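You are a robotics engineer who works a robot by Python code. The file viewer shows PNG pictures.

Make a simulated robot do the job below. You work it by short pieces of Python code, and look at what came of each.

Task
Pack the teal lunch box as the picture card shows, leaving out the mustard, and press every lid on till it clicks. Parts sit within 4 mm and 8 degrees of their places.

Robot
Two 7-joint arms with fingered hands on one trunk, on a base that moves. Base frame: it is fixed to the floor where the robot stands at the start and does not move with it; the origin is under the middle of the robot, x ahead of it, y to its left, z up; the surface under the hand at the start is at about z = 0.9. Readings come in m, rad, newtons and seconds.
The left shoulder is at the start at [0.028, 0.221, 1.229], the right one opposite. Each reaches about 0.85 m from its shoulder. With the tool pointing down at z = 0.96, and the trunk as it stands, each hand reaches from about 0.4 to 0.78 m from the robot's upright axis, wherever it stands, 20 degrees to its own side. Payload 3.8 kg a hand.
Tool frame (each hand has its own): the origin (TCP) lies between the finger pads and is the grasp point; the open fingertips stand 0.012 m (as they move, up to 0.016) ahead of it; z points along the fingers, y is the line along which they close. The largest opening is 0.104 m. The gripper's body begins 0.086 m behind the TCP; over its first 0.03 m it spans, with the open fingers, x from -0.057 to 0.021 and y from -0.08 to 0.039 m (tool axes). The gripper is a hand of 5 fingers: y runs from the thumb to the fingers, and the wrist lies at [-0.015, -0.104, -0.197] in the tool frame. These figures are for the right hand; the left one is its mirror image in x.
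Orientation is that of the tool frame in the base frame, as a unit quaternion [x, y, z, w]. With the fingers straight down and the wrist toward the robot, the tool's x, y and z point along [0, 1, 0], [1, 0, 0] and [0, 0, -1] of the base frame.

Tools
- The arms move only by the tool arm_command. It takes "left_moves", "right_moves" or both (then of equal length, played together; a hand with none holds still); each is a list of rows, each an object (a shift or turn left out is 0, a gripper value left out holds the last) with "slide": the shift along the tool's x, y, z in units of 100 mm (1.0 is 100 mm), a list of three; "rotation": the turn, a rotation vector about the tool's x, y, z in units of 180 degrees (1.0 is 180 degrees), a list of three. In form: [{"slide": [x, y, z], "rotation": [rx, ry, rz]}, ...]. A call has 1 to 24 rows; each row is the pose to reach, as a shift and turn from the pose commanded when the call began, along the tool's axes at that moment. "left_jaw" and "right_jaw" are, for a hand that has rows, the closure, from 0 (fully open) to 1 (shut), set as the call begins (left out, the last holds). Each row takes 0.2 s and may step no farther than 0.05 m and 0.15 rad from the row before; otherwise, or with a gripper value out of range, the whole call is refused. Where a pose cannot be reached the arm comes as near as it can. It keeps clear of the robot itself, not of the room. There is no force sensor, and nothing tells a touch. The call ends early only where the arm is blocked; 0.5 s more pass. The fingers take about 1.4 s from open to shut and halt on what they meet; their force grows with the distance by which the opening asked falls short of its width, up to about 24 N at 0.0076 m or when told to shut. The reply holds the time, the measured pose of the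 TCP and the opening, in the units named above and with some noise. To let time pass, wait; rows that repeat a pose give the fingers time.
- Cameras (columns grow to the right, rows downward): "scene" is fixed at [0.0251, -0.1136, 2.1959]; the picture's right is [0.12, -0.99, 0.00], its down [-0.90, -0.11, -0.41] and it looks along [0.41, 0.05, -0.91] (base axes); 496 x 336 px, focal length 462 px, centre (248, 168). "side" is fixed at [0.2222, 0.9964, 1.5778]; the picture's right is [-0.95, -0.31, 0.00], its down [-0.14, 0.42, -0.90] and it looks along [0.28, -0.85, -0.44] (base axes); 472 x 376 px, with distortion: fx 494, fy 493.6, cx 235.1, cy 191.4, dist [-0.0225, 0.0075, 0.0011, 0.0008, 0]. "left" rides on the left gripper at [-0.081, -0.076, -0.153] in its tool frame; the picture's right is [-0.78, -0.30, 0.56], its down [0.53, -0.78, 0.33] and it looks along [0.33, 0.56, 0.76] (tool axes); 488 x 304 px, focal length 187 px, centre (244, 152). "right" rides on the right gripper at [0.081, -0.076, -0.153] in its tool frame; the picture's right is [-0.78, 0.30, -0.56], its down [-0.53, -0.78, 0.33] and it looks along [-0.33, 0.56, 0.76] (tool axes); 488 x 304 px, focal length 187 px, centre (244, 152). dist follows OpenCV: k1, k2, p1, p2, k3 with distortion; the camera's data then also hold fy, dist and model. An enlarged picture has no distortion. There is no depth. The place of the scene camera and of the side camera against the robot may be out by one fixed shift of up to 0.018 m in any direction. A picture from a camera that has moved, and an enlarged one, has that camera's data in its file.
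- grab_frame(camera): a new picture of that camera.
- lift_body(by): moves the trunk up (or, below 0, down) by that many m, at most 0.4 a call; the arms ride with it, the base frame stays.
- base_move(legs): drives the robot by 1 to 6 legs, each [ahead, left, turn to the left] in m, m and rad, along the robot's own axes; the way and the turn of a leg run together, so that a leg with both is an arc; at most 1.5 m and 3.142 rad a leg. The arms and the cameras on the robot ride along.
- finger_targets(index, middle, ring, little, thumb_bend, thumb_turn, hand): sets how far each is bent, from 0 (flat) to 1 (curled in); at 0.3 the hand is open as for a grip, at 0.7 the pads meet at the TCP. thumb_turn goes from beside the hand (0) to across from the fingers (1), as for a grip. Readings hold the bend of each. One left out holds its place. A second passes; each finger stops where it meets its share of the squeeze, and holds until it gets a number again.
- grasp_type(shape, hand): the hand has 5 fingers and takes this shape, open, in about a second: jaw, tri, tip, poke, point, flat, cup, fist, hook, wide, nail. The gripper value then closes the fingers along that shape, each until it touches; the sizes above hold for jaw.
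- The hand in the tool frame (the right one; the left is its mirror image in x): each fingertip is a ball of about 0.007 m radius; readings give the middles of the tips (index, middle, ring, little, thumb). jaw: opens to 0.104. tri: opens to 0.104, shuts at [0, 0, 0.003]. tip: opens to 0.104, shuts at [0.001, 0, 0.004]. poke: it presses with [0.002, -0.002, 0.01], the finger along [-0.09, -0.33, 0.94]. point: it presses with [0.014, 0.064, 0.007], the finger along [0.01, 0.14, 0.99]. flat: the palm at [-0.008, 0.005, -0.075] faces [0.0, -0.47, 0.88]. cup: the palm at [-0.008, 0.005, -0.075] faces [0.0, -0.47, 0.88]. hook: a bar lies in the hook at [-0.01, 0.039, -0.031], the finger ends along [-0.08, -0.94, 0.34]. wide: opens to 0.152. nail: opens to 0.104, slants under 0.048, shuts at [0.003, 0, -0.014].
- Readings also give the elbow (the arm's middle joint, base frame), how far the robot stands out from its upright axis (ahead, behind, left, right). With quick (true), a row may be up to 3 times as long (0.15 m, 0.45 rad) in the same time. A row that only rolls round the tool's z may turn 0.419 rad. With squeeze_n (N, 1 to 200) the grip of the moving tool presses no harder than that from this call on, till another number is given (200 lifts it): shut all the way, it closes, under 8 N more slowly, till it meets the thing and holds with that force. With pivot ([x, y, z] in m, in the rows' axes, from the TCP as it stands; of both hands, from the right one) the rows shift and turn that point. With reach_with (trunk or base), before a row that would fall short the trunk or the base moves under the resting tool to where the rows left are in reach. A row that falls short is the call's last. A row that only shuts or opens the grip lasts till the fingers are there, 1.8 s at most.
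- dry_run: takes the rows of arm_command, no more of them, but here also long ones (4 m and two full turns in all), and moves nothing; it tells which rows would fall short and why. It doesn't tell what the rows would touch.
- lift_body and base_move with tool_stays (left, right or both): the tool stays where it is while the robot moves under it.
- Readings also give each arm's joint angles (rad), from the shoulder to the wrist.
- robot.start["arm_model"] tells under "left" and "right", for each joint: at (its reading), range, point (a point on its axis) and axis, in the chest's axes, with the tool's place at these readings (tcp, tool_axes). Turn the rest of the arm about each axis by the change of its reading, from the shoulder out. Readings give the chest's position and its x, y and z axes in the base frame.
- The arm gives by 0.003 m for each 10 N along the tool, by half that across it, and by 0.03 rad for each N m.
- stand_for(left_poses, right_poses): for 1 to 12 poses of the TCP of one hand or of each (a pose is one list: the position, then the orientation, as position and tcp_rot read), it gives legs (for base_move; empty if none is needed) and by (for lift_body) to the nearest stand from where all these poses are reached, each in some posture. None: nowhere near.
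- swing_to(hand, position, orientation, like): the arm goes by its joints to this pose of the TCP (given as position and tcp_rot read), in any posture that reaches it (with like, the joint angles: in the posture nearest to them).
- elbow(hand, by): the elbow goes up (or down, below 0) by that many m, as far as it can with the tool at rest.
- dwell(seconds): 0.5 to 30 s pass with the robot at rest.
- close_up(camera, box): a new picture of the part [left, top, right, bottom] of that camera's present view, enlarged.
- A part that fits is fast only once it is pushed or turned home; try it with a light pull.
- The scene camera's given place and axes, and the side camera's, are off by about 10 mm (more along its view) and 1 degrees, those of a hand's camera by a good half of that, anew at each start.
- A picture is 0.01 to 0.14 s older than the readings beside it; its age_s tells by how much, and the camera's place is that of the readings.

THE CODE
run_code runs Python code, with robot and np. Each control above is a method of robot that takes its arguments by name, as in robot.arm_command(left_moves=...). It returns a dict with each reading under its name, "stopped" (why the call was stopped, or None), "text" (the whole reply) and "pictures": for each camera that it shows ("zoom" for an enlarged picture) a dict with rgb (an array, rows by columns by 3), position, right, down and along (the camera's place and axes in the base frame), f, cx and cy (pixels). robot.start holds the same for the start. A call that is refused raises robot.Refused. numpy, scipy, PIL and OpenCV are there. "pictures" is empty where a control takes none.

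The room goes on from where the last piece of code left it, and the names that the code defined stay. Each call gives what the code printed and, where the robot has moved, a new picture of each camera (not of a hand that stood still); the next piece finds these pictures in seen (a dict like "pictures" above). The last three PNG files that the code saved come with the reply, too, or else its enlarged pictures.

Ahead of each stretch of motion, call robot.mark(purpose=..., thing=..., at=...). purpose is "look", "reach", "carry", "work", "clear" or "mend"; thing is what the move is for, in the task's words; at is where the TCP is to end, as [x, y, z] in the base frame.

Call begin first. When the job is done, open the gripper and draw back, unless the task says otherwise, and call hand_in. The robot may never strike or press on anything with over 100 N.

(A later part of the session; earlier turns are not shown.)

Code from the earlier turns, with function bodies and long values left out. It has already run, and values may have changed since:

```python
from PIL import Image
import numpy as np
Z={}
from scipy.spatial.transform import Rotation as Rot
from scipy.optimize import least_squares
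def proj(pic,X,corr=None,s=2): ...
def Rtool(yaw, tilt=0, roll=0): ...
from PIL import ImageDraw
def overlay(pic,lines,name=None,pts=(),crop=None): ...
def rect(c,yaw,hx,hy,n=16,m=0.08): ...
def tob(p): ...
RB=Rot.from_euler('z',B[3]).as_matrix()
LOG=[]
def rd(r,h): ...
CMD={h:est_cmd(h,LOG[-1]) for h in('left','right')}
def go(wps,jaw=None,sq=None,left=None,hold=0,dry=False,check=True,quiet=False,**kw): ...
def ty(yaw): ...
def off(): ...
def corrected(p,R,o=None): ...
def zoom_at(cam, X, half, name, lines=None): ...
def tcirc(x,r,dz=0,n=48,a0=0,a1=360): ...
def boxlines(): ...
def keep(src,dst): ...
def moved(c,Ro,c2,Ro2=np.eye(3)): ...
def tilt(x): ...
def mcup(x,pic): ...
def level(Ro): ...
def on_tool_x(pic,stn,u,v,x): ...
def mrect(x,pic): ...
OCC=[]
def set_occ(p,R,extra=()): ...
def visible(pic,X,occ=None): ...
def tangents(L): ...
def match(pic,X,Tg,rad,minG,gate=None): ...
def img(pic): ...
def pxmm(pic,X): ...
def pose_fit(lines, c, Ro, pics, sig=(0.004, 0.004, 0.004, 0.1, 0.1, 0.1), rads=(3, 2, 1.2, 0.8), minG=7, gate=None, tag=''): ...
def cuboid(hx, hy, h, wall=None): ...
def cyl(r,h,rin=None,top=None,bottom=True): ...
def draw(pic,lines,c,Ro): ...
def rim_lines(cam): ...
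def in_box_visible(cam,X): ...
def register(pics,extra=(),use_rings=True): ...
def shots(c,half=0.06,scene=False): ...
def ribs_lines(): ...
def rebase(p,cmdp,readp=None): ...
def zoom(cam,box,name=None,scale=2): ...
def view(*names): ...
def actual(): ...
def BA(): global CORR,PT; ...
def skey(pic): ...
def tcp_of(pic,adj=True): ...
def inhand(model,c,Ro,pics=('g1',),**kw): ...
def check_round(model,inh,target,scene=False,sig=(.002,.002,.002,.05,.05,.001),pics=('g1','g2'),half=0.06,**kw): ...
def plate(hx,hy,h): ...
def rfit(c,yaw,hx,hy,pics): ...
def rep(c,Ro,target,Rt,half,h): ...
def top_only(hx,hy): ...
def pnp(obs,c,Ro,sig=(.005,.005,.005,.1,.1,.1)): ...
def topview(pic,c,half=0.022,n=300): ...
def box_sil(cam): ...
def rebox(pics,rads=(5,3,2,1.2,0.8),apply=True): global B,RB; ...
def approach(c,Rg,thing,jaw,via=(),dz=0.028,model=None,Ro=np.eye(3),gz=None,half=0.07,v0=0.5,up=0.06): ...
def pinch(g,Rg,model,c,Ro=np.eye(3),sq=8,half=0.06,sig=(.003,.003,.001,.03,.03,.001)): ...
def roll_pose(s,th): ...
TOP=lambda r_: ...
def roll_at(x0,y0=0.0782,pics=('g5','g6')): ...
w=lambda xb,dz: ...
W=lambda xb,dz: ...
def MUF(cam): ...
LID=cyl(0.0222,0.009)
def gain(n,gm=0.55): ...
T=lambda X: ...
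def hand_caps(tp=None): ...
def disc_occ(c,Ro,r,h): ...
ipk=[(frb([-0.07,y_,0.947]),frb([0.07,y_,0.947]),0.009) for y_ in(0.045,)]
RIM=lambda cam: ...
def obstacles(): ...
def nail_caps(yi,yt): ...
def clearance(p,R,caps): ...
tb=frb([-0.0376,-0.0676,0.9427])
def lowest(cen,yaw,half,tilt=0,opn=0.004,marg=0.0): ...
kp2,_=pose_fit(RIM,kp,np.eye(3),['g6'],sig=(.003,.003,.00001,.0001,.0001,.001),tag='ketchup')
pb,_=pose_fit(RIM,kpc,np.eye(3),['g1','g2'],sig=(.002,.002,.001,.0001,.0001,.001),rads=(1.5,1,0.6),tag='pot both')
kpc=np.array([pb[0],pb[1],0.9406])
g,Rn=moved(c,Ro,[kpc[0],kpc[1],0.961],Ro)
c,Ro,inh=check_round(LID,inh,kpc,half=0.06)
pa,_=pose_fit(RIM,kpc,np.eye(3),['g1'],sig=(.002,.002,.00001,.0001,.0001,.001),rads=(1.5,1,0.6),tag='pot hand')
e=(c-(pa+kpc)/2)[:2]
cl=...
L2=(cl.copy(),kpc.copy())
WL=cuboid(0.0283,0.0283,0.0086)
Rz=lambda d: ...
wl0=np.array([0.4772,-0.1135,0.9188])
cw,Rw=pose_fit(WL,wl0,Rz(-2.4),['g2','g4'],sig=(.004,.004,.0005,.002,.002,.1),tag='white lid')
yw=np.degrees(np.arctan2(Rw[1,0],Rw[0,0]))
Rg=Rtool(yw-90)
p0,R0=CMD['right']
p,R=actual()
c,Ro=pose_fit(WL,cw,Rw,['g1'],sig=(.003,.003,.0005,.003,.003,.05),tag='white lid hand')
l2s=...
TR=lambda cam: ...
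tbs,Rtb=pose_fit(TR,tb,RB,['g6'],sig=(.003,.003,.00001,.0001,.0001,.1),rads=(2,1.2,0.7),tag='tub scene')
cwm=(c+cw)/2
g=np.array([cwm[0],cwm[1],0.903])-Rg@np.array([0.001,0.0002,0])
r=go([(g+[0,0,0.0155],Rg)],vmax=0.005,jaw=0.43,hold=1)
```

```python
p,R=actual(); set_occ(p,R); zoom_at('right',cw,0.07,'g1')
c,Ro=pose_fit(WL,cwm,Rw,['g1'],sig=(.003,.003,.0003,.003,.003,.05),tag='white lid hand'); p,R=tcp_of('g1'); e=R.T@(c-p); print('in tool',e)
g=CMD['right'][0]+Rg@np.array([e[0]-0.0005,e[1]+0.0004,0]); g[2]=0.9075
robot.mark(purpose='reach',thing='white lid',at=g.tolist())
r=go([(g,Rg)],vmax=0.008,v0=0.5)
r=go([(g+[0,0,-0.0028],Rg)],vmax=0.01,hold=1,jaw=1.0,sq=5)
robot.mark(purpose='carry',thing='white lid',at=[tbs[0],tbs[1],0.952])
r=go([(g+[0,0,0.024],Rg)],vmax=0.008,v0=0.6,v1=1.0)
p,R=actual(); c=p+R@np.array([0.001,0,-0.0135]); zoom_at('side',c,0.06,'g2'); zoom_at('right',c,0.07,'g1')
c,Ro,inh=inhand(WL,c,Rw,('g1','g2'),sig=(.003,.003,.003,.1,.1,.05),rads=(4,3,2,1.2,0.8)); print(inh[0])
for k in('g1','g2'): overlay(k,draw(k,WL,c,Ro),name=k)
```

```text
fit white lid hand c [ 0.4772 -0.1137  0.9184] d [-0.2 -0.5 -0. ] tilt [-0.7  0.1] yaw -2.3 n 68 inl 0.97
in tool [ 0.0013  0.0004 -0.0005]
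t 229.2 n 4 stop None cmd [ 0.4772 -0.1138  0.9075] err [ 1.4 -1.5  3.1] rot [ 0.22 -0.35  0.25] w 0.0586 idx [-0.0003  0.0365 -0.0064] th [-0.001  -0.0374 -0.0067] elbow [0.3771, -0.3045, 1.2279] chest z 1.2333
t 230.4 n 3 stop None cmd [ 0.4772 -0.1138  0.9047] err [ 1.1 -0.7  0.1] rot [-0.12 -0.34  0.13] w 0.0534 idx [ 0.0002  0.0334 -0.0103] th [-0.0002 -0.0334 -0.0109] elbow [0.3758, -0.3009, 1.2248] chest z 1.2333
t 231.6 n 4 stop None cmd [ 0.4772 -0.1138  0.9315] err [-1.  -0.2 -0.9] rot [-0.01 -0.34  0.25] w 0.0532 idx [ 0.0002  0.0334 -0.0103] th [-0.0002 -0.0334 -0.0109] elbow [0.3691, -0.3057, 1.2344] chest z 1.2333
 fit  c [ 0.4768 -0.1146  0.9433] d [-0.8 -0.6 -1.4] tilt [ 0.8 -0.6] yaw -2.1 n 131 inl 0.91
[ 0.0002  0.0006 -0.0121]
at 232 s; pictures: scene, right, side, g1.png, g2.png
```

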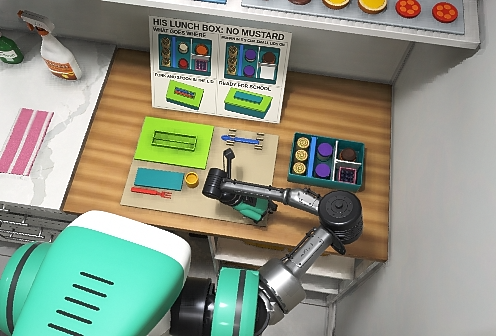

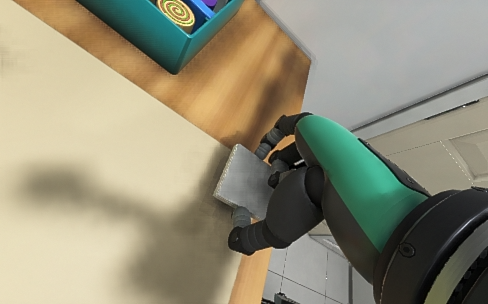

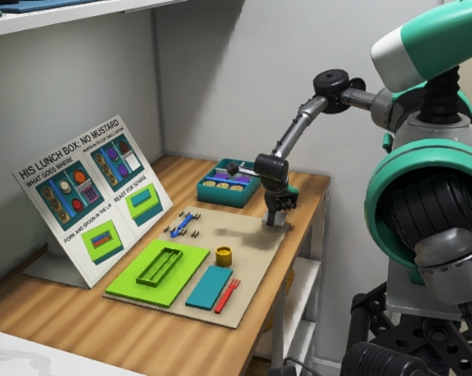

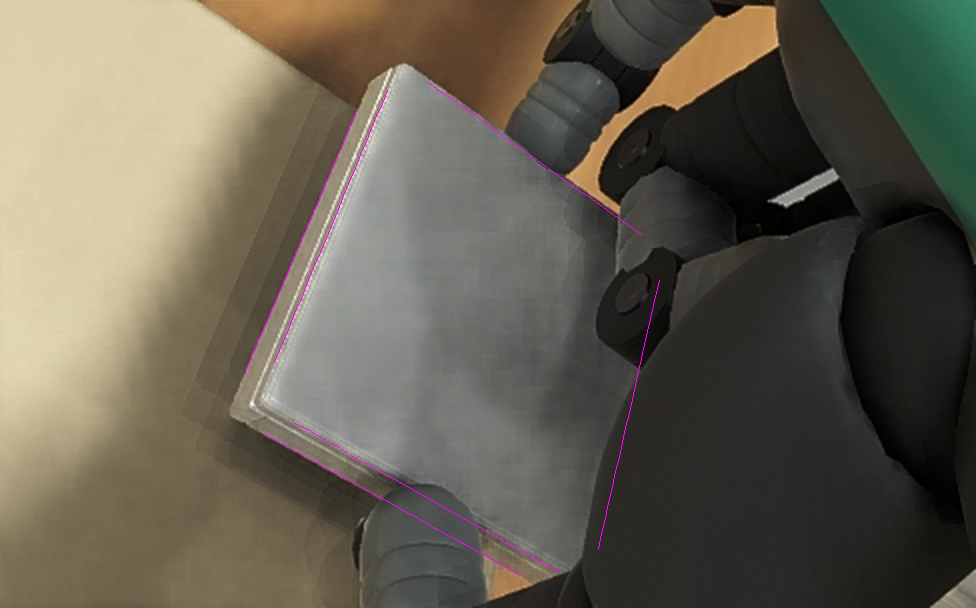

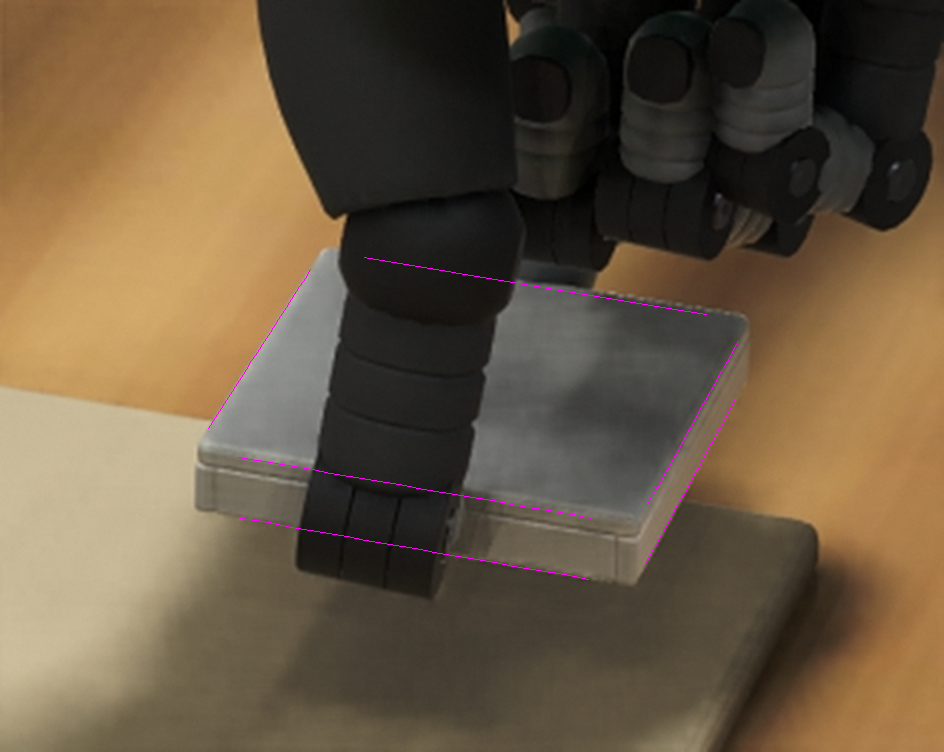

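```python
for r in LOG:
    if 'right_position' in r and r['right_position'][1]<-0.35:
        p,R=rd(r,'right'); print(r['time'],r['right_position'],'yaw',round(np.degrees(np.arctan2(R[1,1],R[0,1]))),r['stands out'],r['right_elbow'])
print(LOG[-1]['right_joint angles'],LOG[-1]['right_elbow'])
```

```text
32.9 [0.6861, -0.3608, 0.984] yaw -78 [0.6, 0.387, 0.696, 0.512] [0.3369, -0.3461, 1.2449]
34.1 [0.6886, -0.3609, 0.9334] yaw -78 [0.599, 0.387, 0.696, 0.504] [0.3492, -0.3319, 1.2294]
35.3 [0.6875, -0.3637, 0.9248] yaw -78 [0.598, 0.387, 0.696, 0.504] [0.3485, -0.334, 1.2253]
37.1 [0.6871, -0.3639, 0.9244] yaw -78 [0.597, 0.387, 0.696, 0.504] [0.3485, -0.334, 1.2253]
47.6 [0.6229, -0.3751, 0.9993] yaw -92 [0.545, 0.387, 0.696, 0.535] [0.306, -0.3635, 1.2708]
49.3 [0.6233, -0.3787, 0.9545] yaw -92 [0.546, 0.387, 0.696, 0.527] [0.3223, -0.3532, 1.254]
50.5 [0.6253, -0.3767, 0.9441] yaw -92 [0.547, 0.387, 0.696, 0.525] [0.3259, -0.3522, 1.2498]
52.1 [0.6256, -0.377, 0.9443] yaw -92 [0.548, 0.387, 0.696, 0.526] [0.3255, -0.3516, 1.2488]
53.7 [0.6233, -0.3698, 0.993] yaw -92 [0.545, 0.387, 0.696, 0.529] [0.319, -0.3576, 1.2635]
123.9 [0.6603, -0.3818, 1.012] yaw -2 [0.59, 0.387, 0.696, 0.559] [0.2247, -0.4024, 1.2446]
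125.2 [0.6605, -0.3812, 1.0031] yaw -3 [0.589, 0.387, 0.696, 0.561] [0.2164, -0.4015, 1.24]
126.2 [0.6589, -0.3823, 0.9928] yaw -3 [0.588, 0.387, 0.696, 0.561] [0.2157, -0.4082, 1.2368]
127.9 [0.6608, -0.3816, 0.9537] yaw -2 [0.587, 0.387, 0.697, 0.559] [0.2232, -0.4037, 1.2293]
129.5 [0.6607, -0.3799, 0.9522] yaw -2 [0.592, 0.387, 0.696, 0.559] [0.2254, -0.406, 1.2309]
185.3 [0.6914, -0.3814, 0.9606] yaw -51 [0.612, 0.387, 0.696, 0.538] [0.2922, -0.3757, 1.226]
186.6 [0.6894, -0.382, 0.942] yaw -51 [0.611, 0.387, 0.696, 0.537] [0.295, -0.3715, 1.2212]
187.3 [0.6895, -0.3819, 0.9418] yaw -51 [0.612, 0.387, 0.696, 0.537] [0.295, -0.3715, 1.2212]
188.9 [0.6875, -0.3812, 0.9976] yaw -51 [0.609, 0.387, 0.696, 0.541] [0.2898, -0.374, 1.2392]
[1.698, 0.782, -1.963, 2.131, 1.311, -1.888, 2.978] [0.3691, -0.3057, 1.2344]
at 232 s; pictures: none, as the robot has not moved
```

```python
inh=(np.array([0.0005,0.0003,-0.0127]),inh[1])
Rg=Rtool(-93.6); tgt=tbs-Rg@np.array([inh[0][0],inh[0][1],0])
robot.mark(purpose='carry',thing='white lid',at=[tgt[0],tgt[1],0.957])
p0=CMD['right'][0]
r=go([(p0+[0.012,-0.02,0.03],Rtool(-92.7)),(np.array([0.53,-0.22,0.982]),Rg),(np.array([tgt[0],tgt[1],0.982]),Rg),(np.array([tgt[0],tgt[1],0.962]),Rg)],blend=0.025,v0=0.3,vmax=0.035,acc=0.25)
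c,Ro,inh=check_round(WL,inh,tbs,half=0.075,sig=(.002,.002,.002,.03,.03,.03))
zoom_at('scene',c,0.12,'g4')
for k in('g1','g2','g4'): overlay(k,draw(k,WL,c,Ro)+draw(k,TR,tbs,Rtb),name=k)
```

```text
t 234.6 n 13 stop None cmd [ 0.6153 -0.3794  0.962 ] err [ 0.8 -1.  -0.8] rot [-0.   -0.11 -0.18] w 0.0532 idx [ 0.0002  0.0334 -0.0103] th [-0.0002 -0.0334 -0.0109] elbow [0.3054, -0.365, 1.2492] chest z 1.2332
 fit  c [ 0.6165 -0.3803  0.9741] d [ 0.1  0.1 -0.2] tilt [ 0.  -0.6] yaw -3.4 n 128 inl 0.98
to target mm [ 0.7 -0.6 31.4] in hand [ 0.0006  0.0002 -0.0125]
at 235 s; pictures: scene, right, side, g1.png, g2.png, g4.png
```

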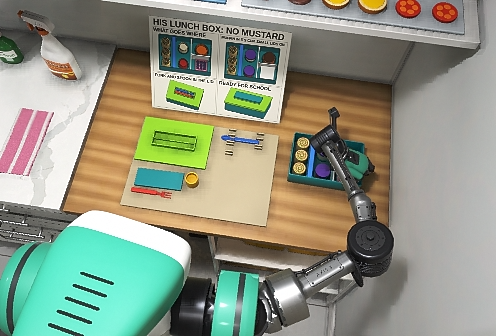

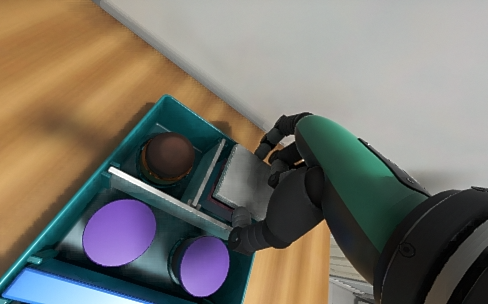

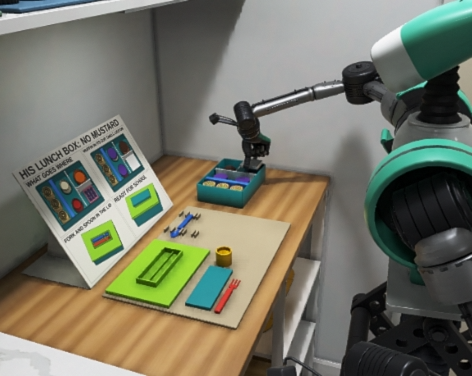

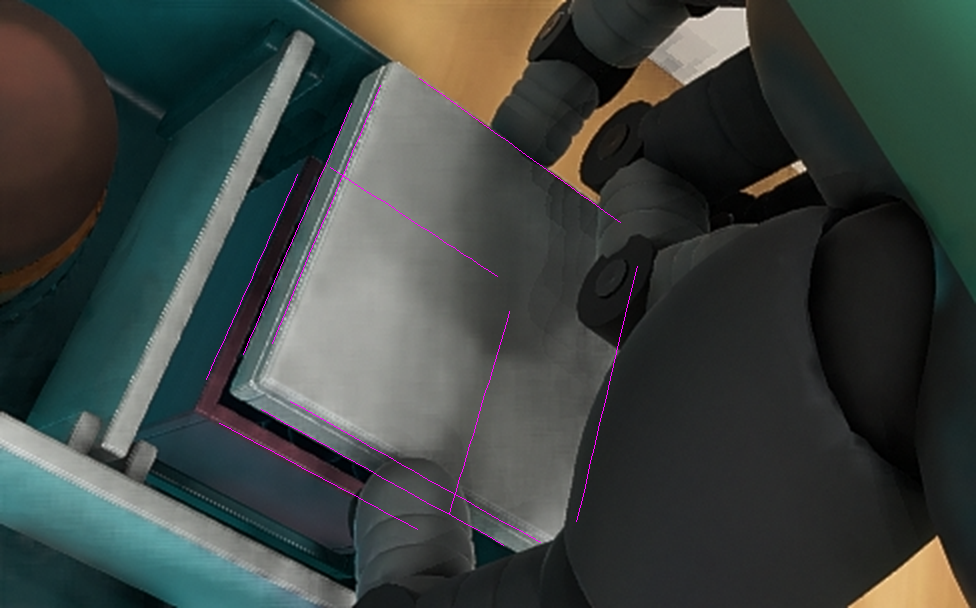

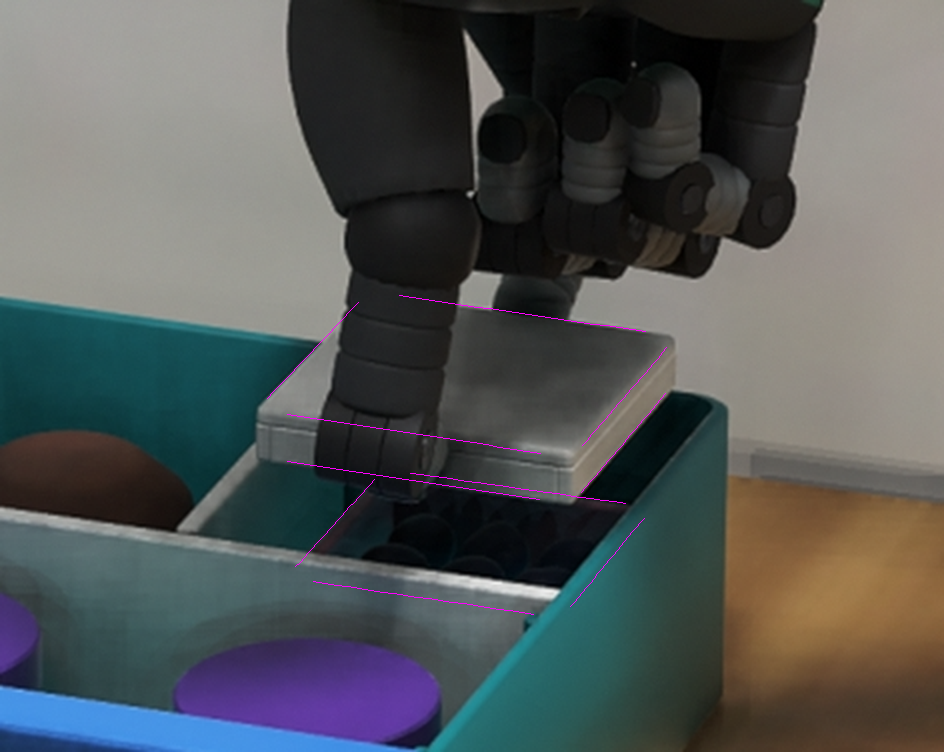

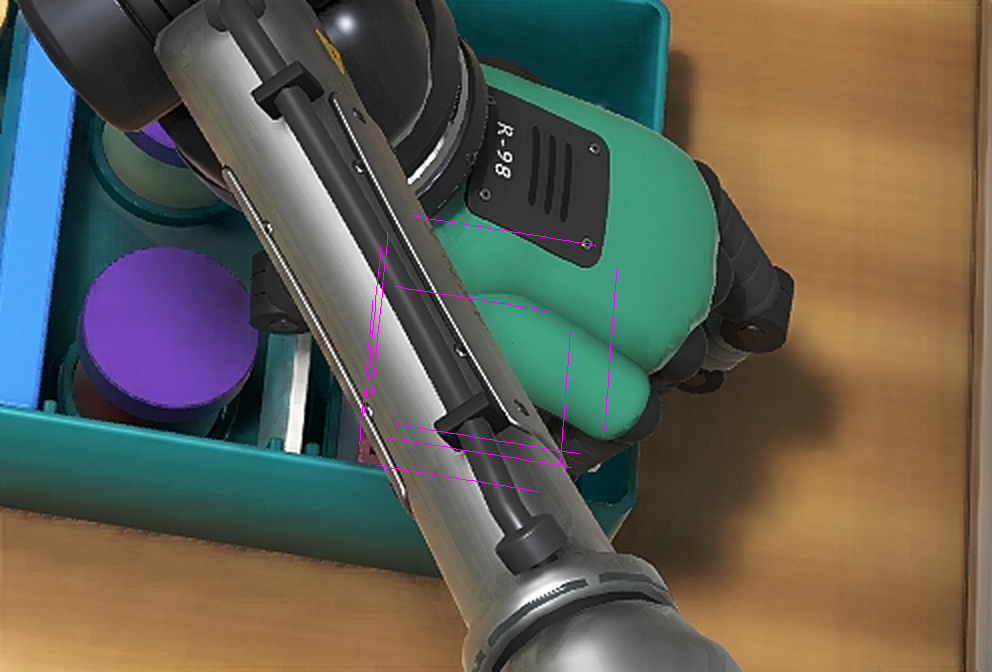

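```python
def TR2(cam):
    L=rect([0,0,0],0,0.0249,0.0249,n=24,m=0.08); return [L[0],L[3]]
p,R=tcp_of('g1'); set_occ(p,R)
print([l.mean(0).round(3) for l in TR2(None)])
ta,Rta=pose_fit(TR2,tbs,Rtb,['g1'],sig=(.002,.002,.00001,.0001,.0001,.02),rads=(1.2,0.8,0.5),tag='tub hand')
print('lid - tub',((c-ta)*1000).round(1))
tbc=ta*0.7+tbs*0.3
g,Rn=moved(c,Ro,[tbc[0],tbc[1],0.9688],Rz(-3.4)); 
robot.mark(purpose='carry',thing='white lid',at=g.tolist())
r=go([(g,Rn)],vmax=0.008)
c,Ro,inh=check_round(WL,inh,tbc,half=0.075,sig=(.002,.002,.002,.03,.03,.03))
p,R=tcp_of('g1'); set_occ(p,R)
ta,Rta=pose_fit(TR2,tbs,Rtb,['g1'],sig=(.002,.002,.00001,.0001,.0001,.02),rads=(1.2,0.8,0.5),tag='tub hand')
print('lid - tub',((c-ta)*1000).round(1))
for k in('g1','g2'): overlay(k,draw(k,WL,c,Ro)+draw(k,TR2,ta,Rta),name=k)
```

```text
[array([ 0.025, -0.   ,  0.   ]), array([0.   , 0.025, 0.   ])]
 fit tub hand c [ 0.6156 -0.3797  0.9427] d [-0.2  0.1  0. ] tilt [0. 0.] yaw -3.5 n 38 inl 1.00
lid - tub [ 0.9 -0.7 31.4]
t 235.5 n 3 stop None cmd [ 0.6143 -0.3788  0.9567] err [ 0.3 -0.7 -1.3] rot [ 0.02 -0.15 -0.17] w 0.0532 idx [ 0.0002  0.0334 -0.0103] th [-0.0002 -0.0334 -0.0109] elbow [0.3037, -0.3648, 1.2452] chest z 1.2332
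 fit  c [ 0.6152 -0.3792  0.9685] d [0.  0.  0.1] tilt [ 0.  -0.1] yaw -3.3 n 128 inl 0.98
to target mm [-0.5  0.5 25.8] in hand [ 0.0006  0.0002 -0.0127]
 fit tub hand c [ 0.6155 -0.3795  0.9427] d [-0.3  0.3  0. ] tilt [0. 0.] yaw -3.6 n 38 inl 1.00
lid - tub [-0.3  0.3 25.8]
at 236 s; pictures: scene, right, side, g1.png, g2.png
```

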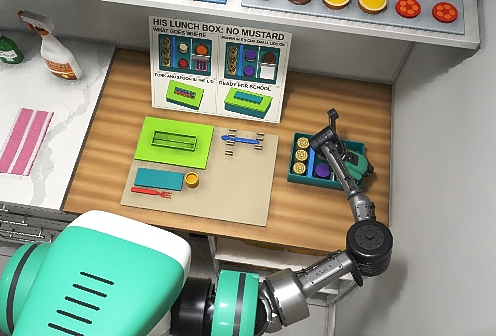

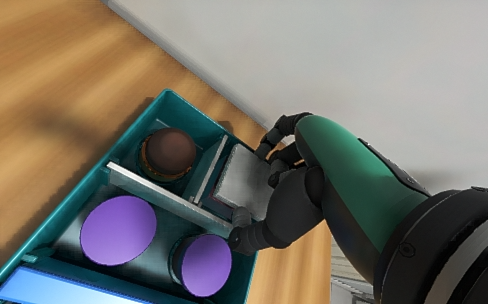

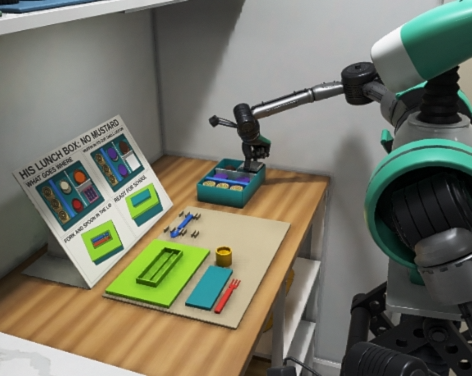

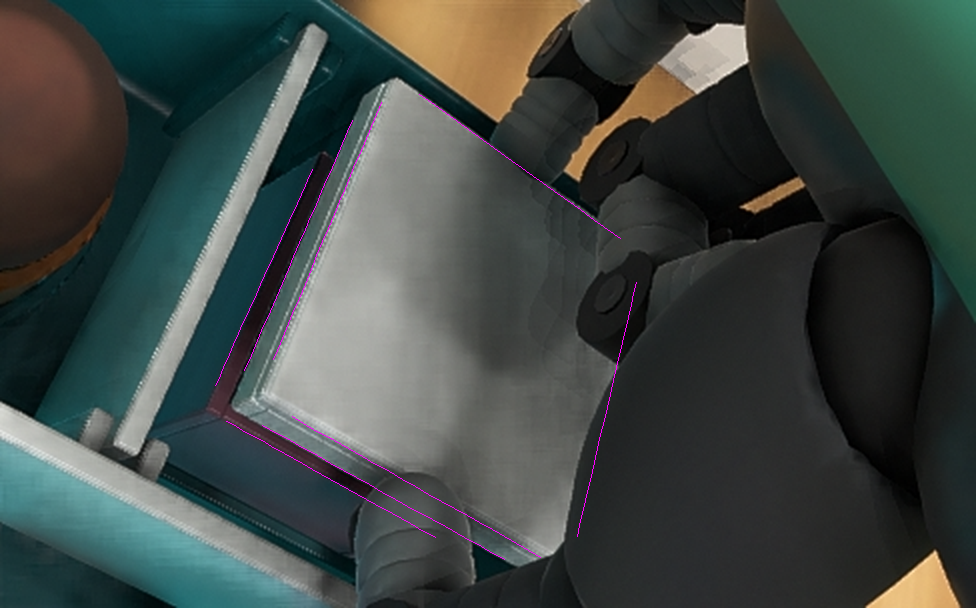

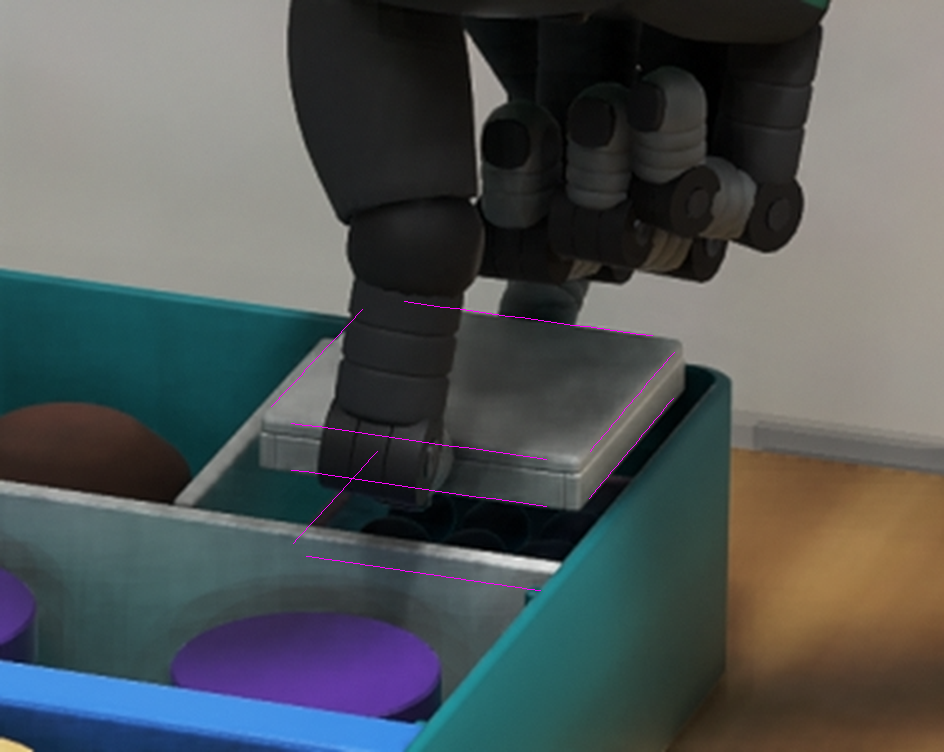

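```python
p0,R0=CMD['right']
r=go([(p0+[0.0002,-0.0002,0.0018],R0)],vmax=0.01,jaw=0.435,hold=1)
cl=tbc+[0,0,0.0056]
shots(cl,0.075); p,R=tcp_of('g1'); set_occ(p,R)
cl,Rl=pose_fit(top_only(0.0283,0.0283),cl,Rz(-3.4),['g1','g2'],sig=(.002,.002,.003,.08,.08,.05),rads=(4,3,2,1.2,0.8),tag='lid on tub'); print('rel',((cl-tbc)*1000).round(1))
for k in('g1','g2'): overlay(k,draw(k,WL,cl,Rl),name=k)
view('g3')
```

```text
t 236.4 n 2 stop None cmd [ 0.6145 -0.379   0.9585] err [ 1.3 -0.8  0.2] rot [-0.21 -0.26 -0.05] w 0.0575 idx [ 0.      0.0362 -0.0064] th [ 0.     -0.0363 -0.008 ] elbow [0.3046, -0.3681, 1.2466] chest z 1.2332
 fit lid on tub c [ 0.6159 -0.3793  0.9487] d [0.2 0.4 0.4] tilt [1.8 1.1] yaw -3.0 n 114 inl 0.93
rel [0.2 0.4 6. ]
at 236 s; pictures: scene, right, side, g1.png, g2.png, g3.png
```

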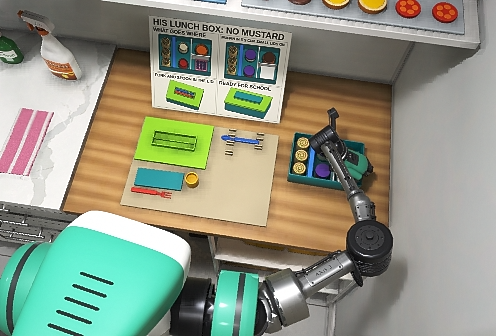

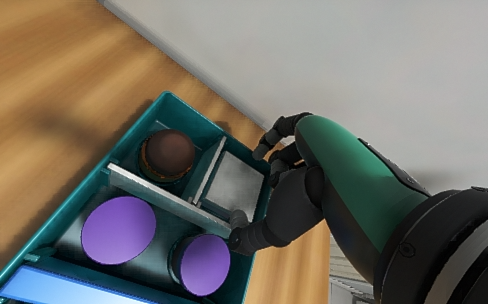

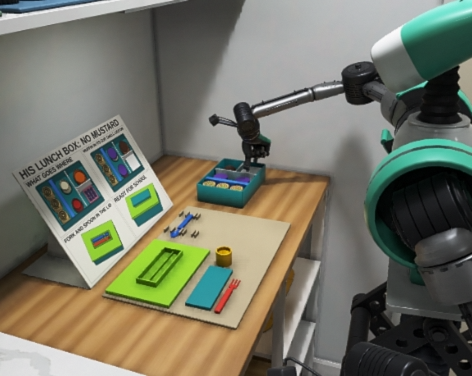

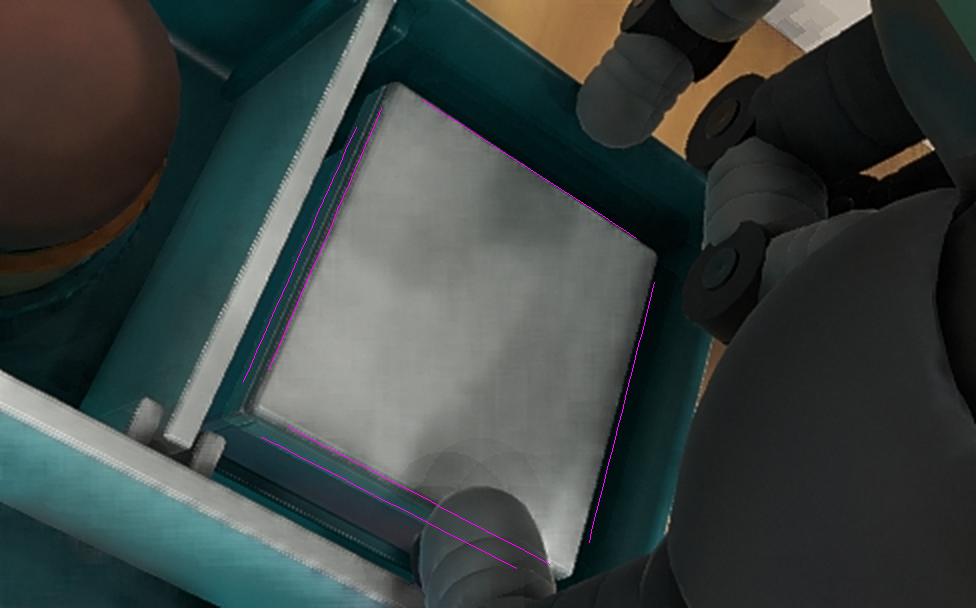

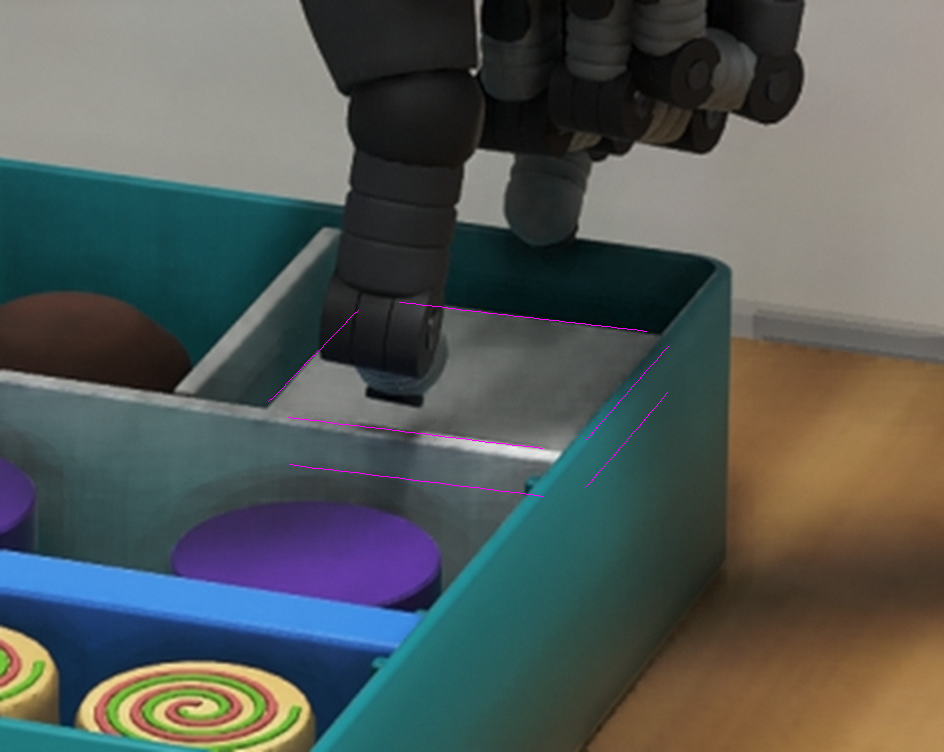

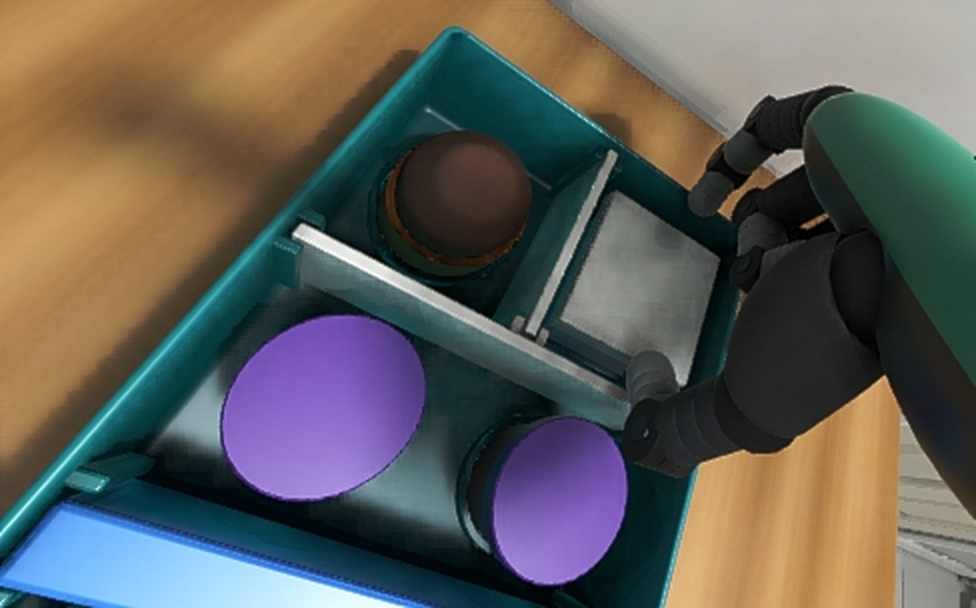

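```python
zoom_at('right',cl,0.058,'g1'); zoom_at('side',cl,0.05,'g2')
def ovg(n,lines,gm=0.6):
    a=Z[n]['rgb'].astype(float)/255; im=Image.fromarray((a**gm*255).astype('uint8')).resize((a.shape[1]*2,a.shape[0]*2),Image.LANCZOS); d=ImageDraw.Draw(im)
    for l in lines:
        for u,v in proj(n,np.array(l))[::2]: d.ellipse([u-1,v-1,u+1,v+1],fill=(255,0,255))
    im.save(n+'.png')
p,R=tcp_of('g1'); set_occ(p,R)
for c0_ in(cl+[0.001,0,0],):
    c2,R2=pose_fit(WL,c0_,Rz(-3.4),['g1'],sig=(.002,.002,.002,.05,.05,.05),rads=(3,2,1.2,0.8),minG=3,tag='lid on tub'); print('rel',((c2-tbc)*1000).round(1))
for k in('g1','g2'): ovg(k,draw(k,WL,c2,R2))
```

```text
fit lid on tub c [ 0.617  -0.3784  0.9506] d [0.1 0.9 1.9] tilt [ 2.4 -0.4] yaw -3.0 n 73 inl 0.97
rel [1.3 1.3 7.9]
at 236 s; pictures: g1.png, g2.png
```

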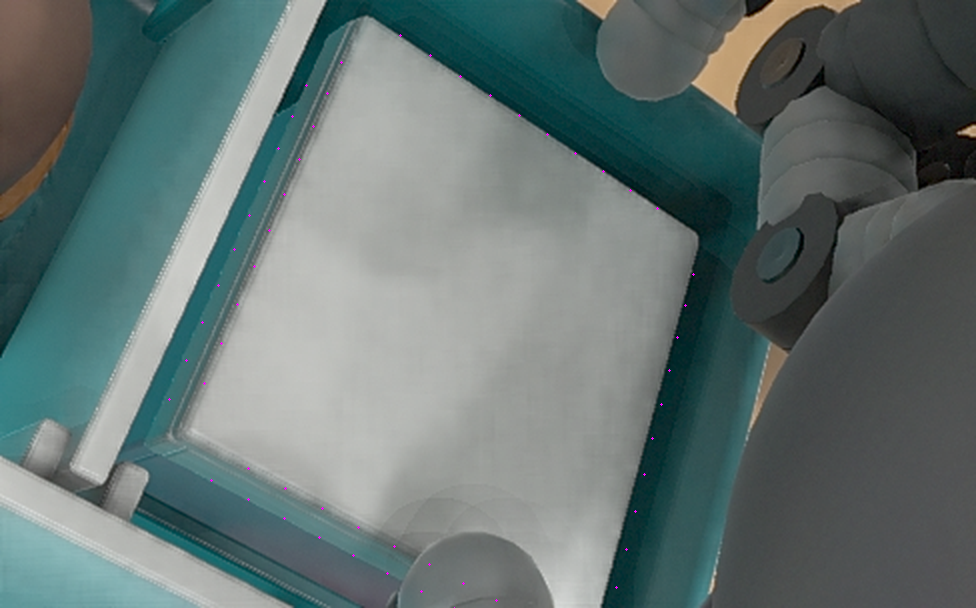

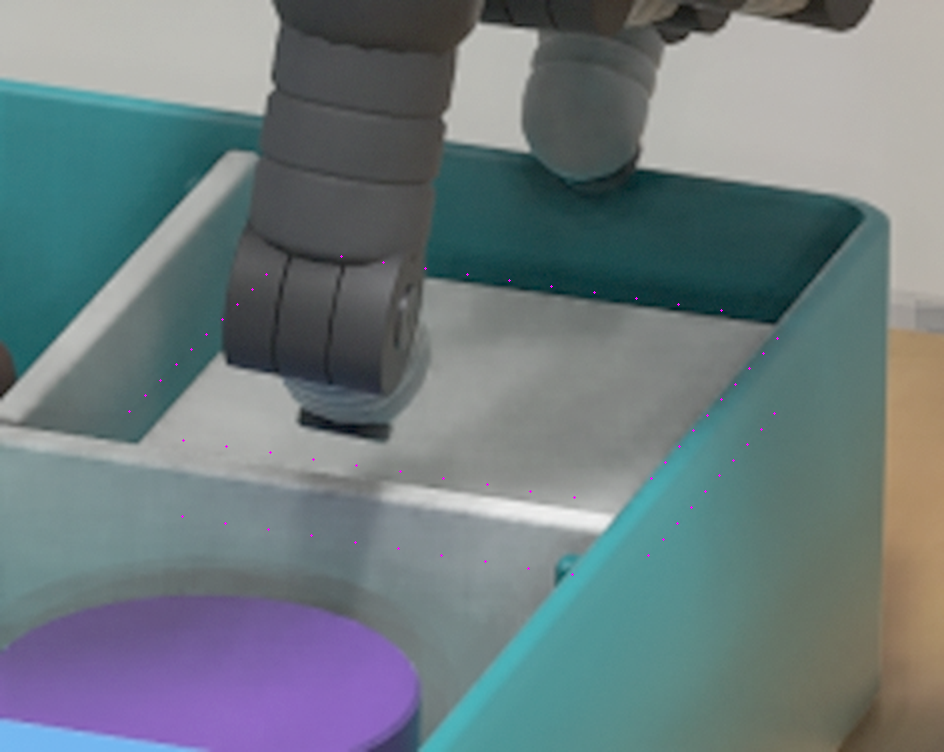

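```python
def line_fit(obs,c,Ro,sig=(.01,.01,.01,.2,.2,.2),tag=''):
    # obs: (pic, A, B, [(u,v)..]) with A,B the edge's ends in the object's frame
    c=np.array(c,float)
    def res(x):
        Rn=Rot.from_rotvec(x[3:]).as_matrix()@Ro; out=[]
        for pic,A,B_,pts in obs:
            a,b=proj(pic,np.array([A,B_],float)@Rn.T+c+x[:3]); n=np.array([b[1]-a[1],a[0]-b[0]]); n/=np.linalg.norm(n)
            k=pxmm(pic,c[None]); out+=list((np.array(pts,float)-a)@n/k/0.3)
        return np.concatenate([out,x/np.array(sig)])
    s=least_squares(res,np.zeros(6),x_scale=[.001]*3+[.02]*3); x=s.x; Rn=Rot.from_rotvec(x[3:]).as_matrix()@Ro
    print(f' linefit {tag} c {c+x[:3]} tilt {np.degrees(np.cross([0,0,1],Rn[:,2]))[:2].round(1)} yaw {np.degrees(np.arctan2(Rn[1,0],Rn[0,0])):.1f} res mm {(s.fun[:-6]*0.3).round(1)}')
    return c+x[:3],Rn
h=0.0283; e=0.0279; zt=-0.0004
obs=[('g1',[-e,-e,zt],[-e,e,zt],[(698,245),(608,600)]),('g1',[-e,-e,zt],[e,-e,zt],[(376,20),(690,228)]),
     ('g1',[h,-h,-0.0086],[h,h,-0.0086],[(316,66),(152,440)]),('g1',[h,h,-0.0086],[-h,h,-0.0086],[(160,457),(398,576)]),
     ('g2',[-e,-e,zt],[e,-e,zt],[(430,279),(770,324)]),('g2',[e,-e,zt],[e,e,zt],[(219,354),(141,439)])]
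c2,R2=line_fit(obs,cl,Rz(-3.4)); print(((c2-tbc)*1000).round(1))
for k in('g1','g2'): overlay(k,draw(k,WL,c2,R2),name=k)
```

```text
linefit  c [ 0.6162 -0.3791  0.949 ] tilt [0.6 0.2] yaw -2.5 res mm [ 0.1  0.3 -0.5 -0.2 -0.2 -0.2 -0.3 -0.1  0.1  0.2  0.1 -0. ]
[0.5 0.6 6.3]
at 236 s; pictures: g1.png, g2.png
```

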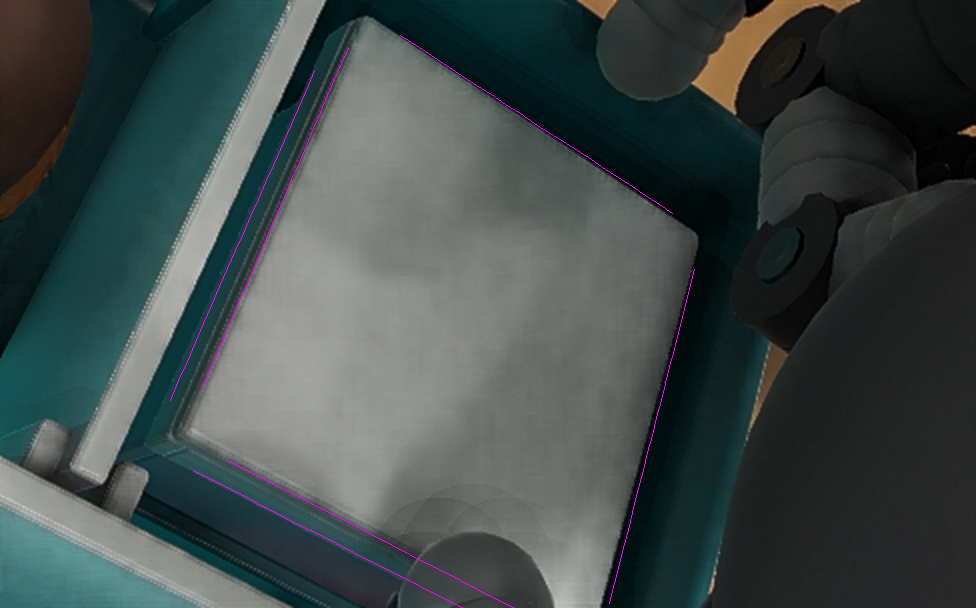

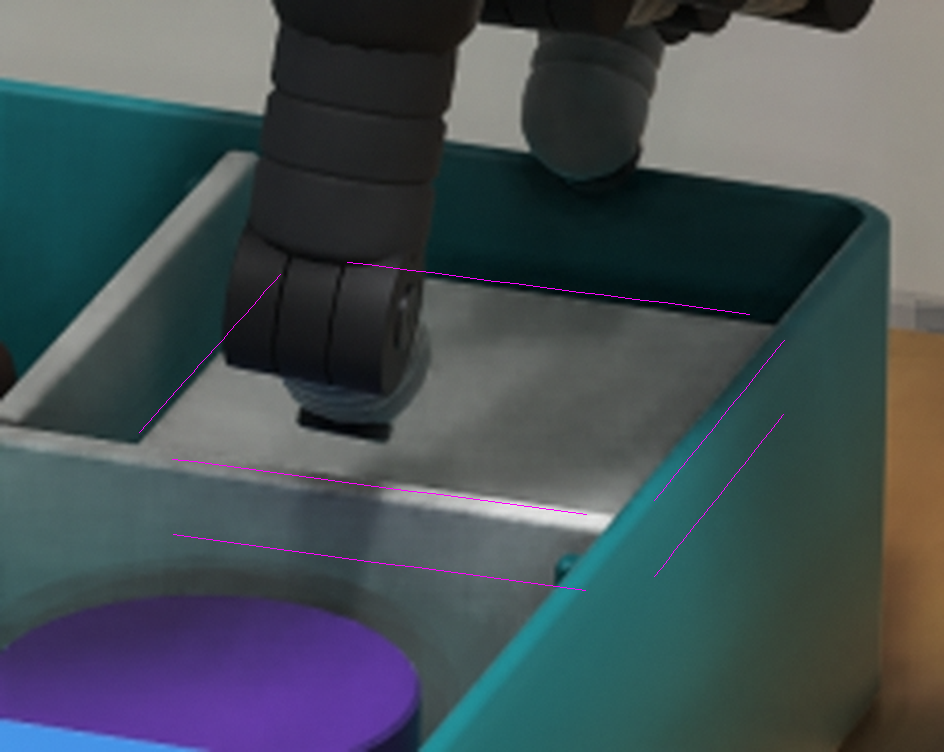

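```python
LW=(c2.copy(),R2.copy())
Rg=Rtool(-93.4); pc=np.array([tbc[0],tbc[1],0])-Rg@np.array([0,0.001,0])
robot.mark(purpose='work',thing='white lid',at=[pc[0],pc[1],0.9485])
p0,R0=CMD['right']
r=go([(np.array([pc[0],pc[1],0.984]),Rg)],vmax=0.03,v0=0.4,v1=0.4)
r=robot.grasp_type(shape='tri',hand='right'); LOG.append(r)
r=go([(np.array([pc[0],pc[1],0.981]),Rg)],jaw=1.0,sq=20,hold=4)
print(r['right_fingertips'])
zoom_at('right',LW[0],0.06,'h0'); zoom('side',[235,150,275,182],'s0')
r=go([(np.array([pc[0],pc[1],0.959]),Rg),(np.array([pc[0],pc[1],0.9485]),Rg)],vmax=0.01,v0=0.8,v1=0.25,acc=0.15,hold=1)
print(r['right_fingertips'],actual()[0])
zoom_at('right',LW[0],0.06,'h1'); zoom('side',[235,150,275,182],'s1')
gain('s0',0.7); gain('s1',0.7); gain('h1',0.7)
```

```text
t 237.5 n 3 stop None cmd [ 0.6157 -0.3787  0.984 ] err [ 0.8 -1.7 -1.8] rot [-0.12 -0.11  0.08] w 0.0585 idx [ 0.0002  0.0375 -0.0059] th [-0.0001 -0.0369 -0.0067] elbow [0.3, -0.368, 1.2531] chest z 1.2332
t 240.1 n 5 stop None cmd [ 0.6157 -0.3787  0.981 ] err [-0.2 -0.3 -1. ] rot [-0.12 -0.11  0.08] w 0.0571 idx [0.0079 0.0349 0.0042] th [-0.0007 -0.0332  0.0038] elbow [0.2992, -0.3681, 1.251] chest z 1.2332
[[0.0079, 0.0349, 0.0042], [-0.0087, 0.0393, 0.0037], [-0.0245, -0.0066, -0.0567], [-0.0357, -0.008, -0.0617], [-0.0007, -0.0332, 0.0038]]
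t 242.9 n 7 stop None cmd [ 0.6157 -0.3787  0.9485] err [ 2.2  3.2 10.3] rot [ 0.21 -0.58  0.31] w 0.0 idx [0.0081 0.0015 0.0031] th [-0.0009 -0.0073  0.0031] elbow [0.3055, -0.3675, 1.2446] chest z 1.2341
[[0.0081, 0.0015, 0.0031], [-0.0093, 0.0031, 0.0038], [-0.0245, -0.0066, -0.0567], [-0.0361, -0.0075, -0.0628], [-0.0009, -0.0073, 0.0031]] [ 0.6164 -0.3776  0.952 ]
at 243 s; pictures: scene, right, side, s0.png, s1.png, h1.png
```

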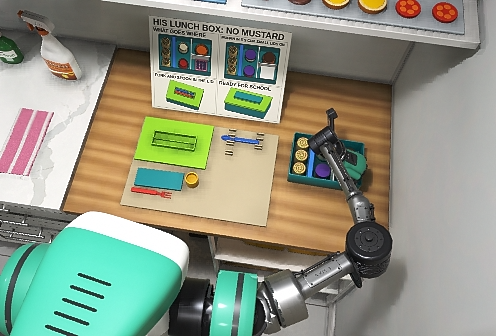

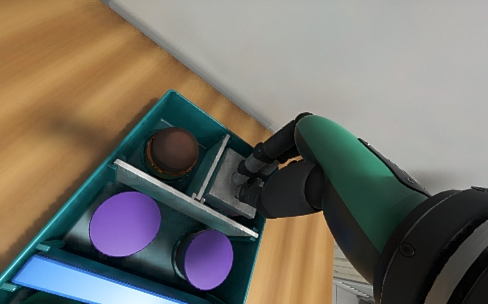

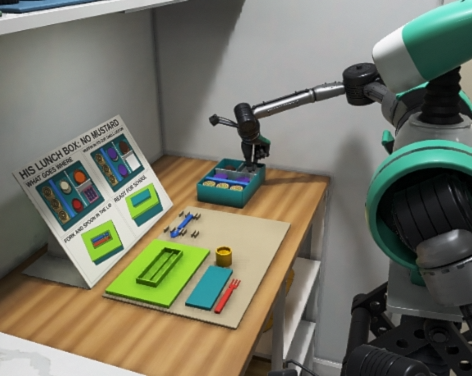

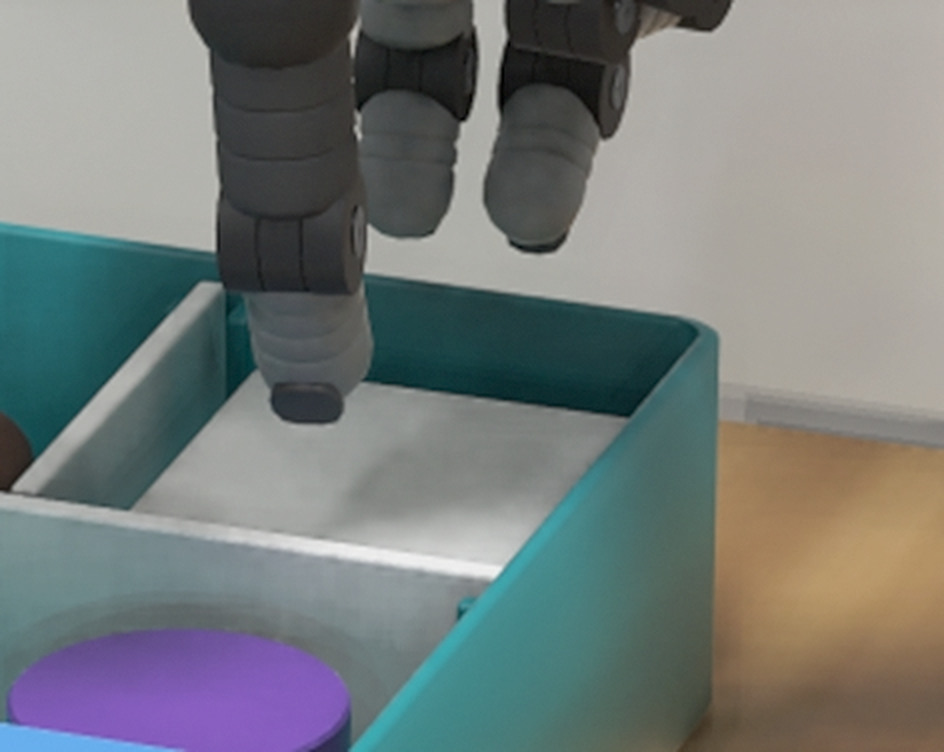

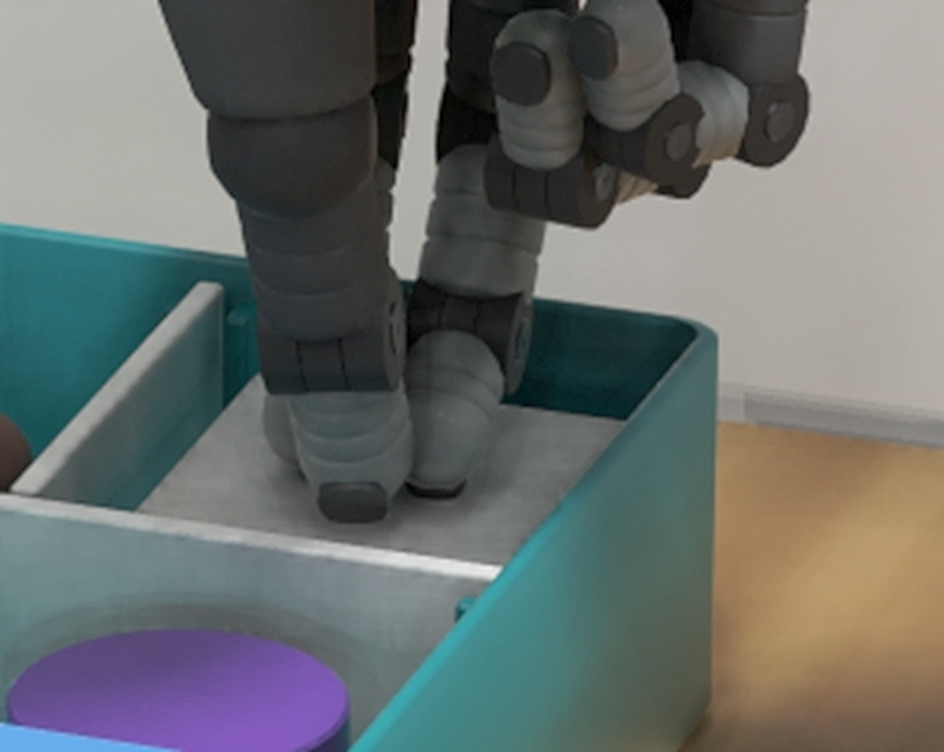

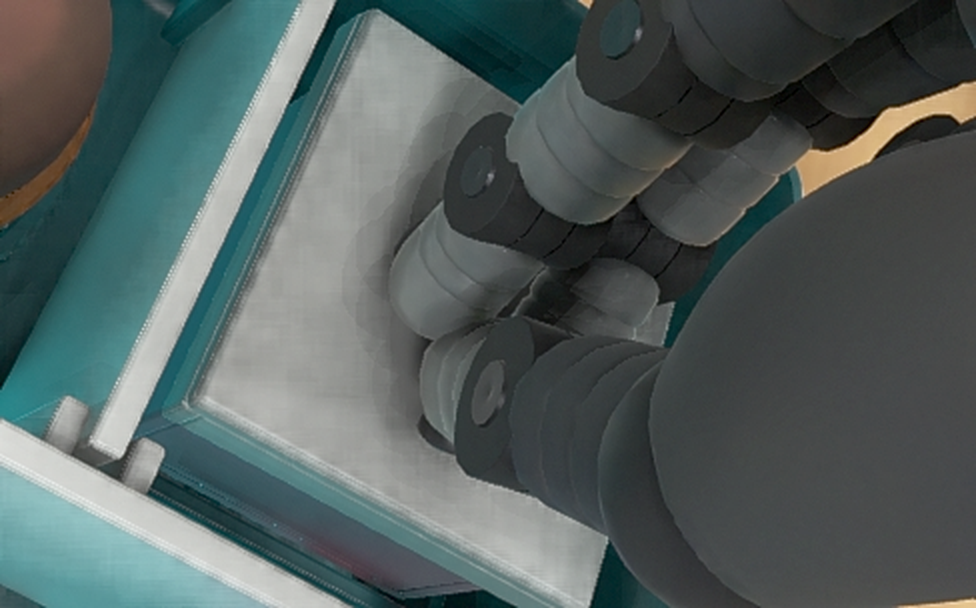

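```python
zoom('side',[30,150,110,214],'k1'); zoom('side',[85,128,165,192],'k2')
view('k1','k2')
```

```text
at 243 s; pictures: k1.png, k2.png
```

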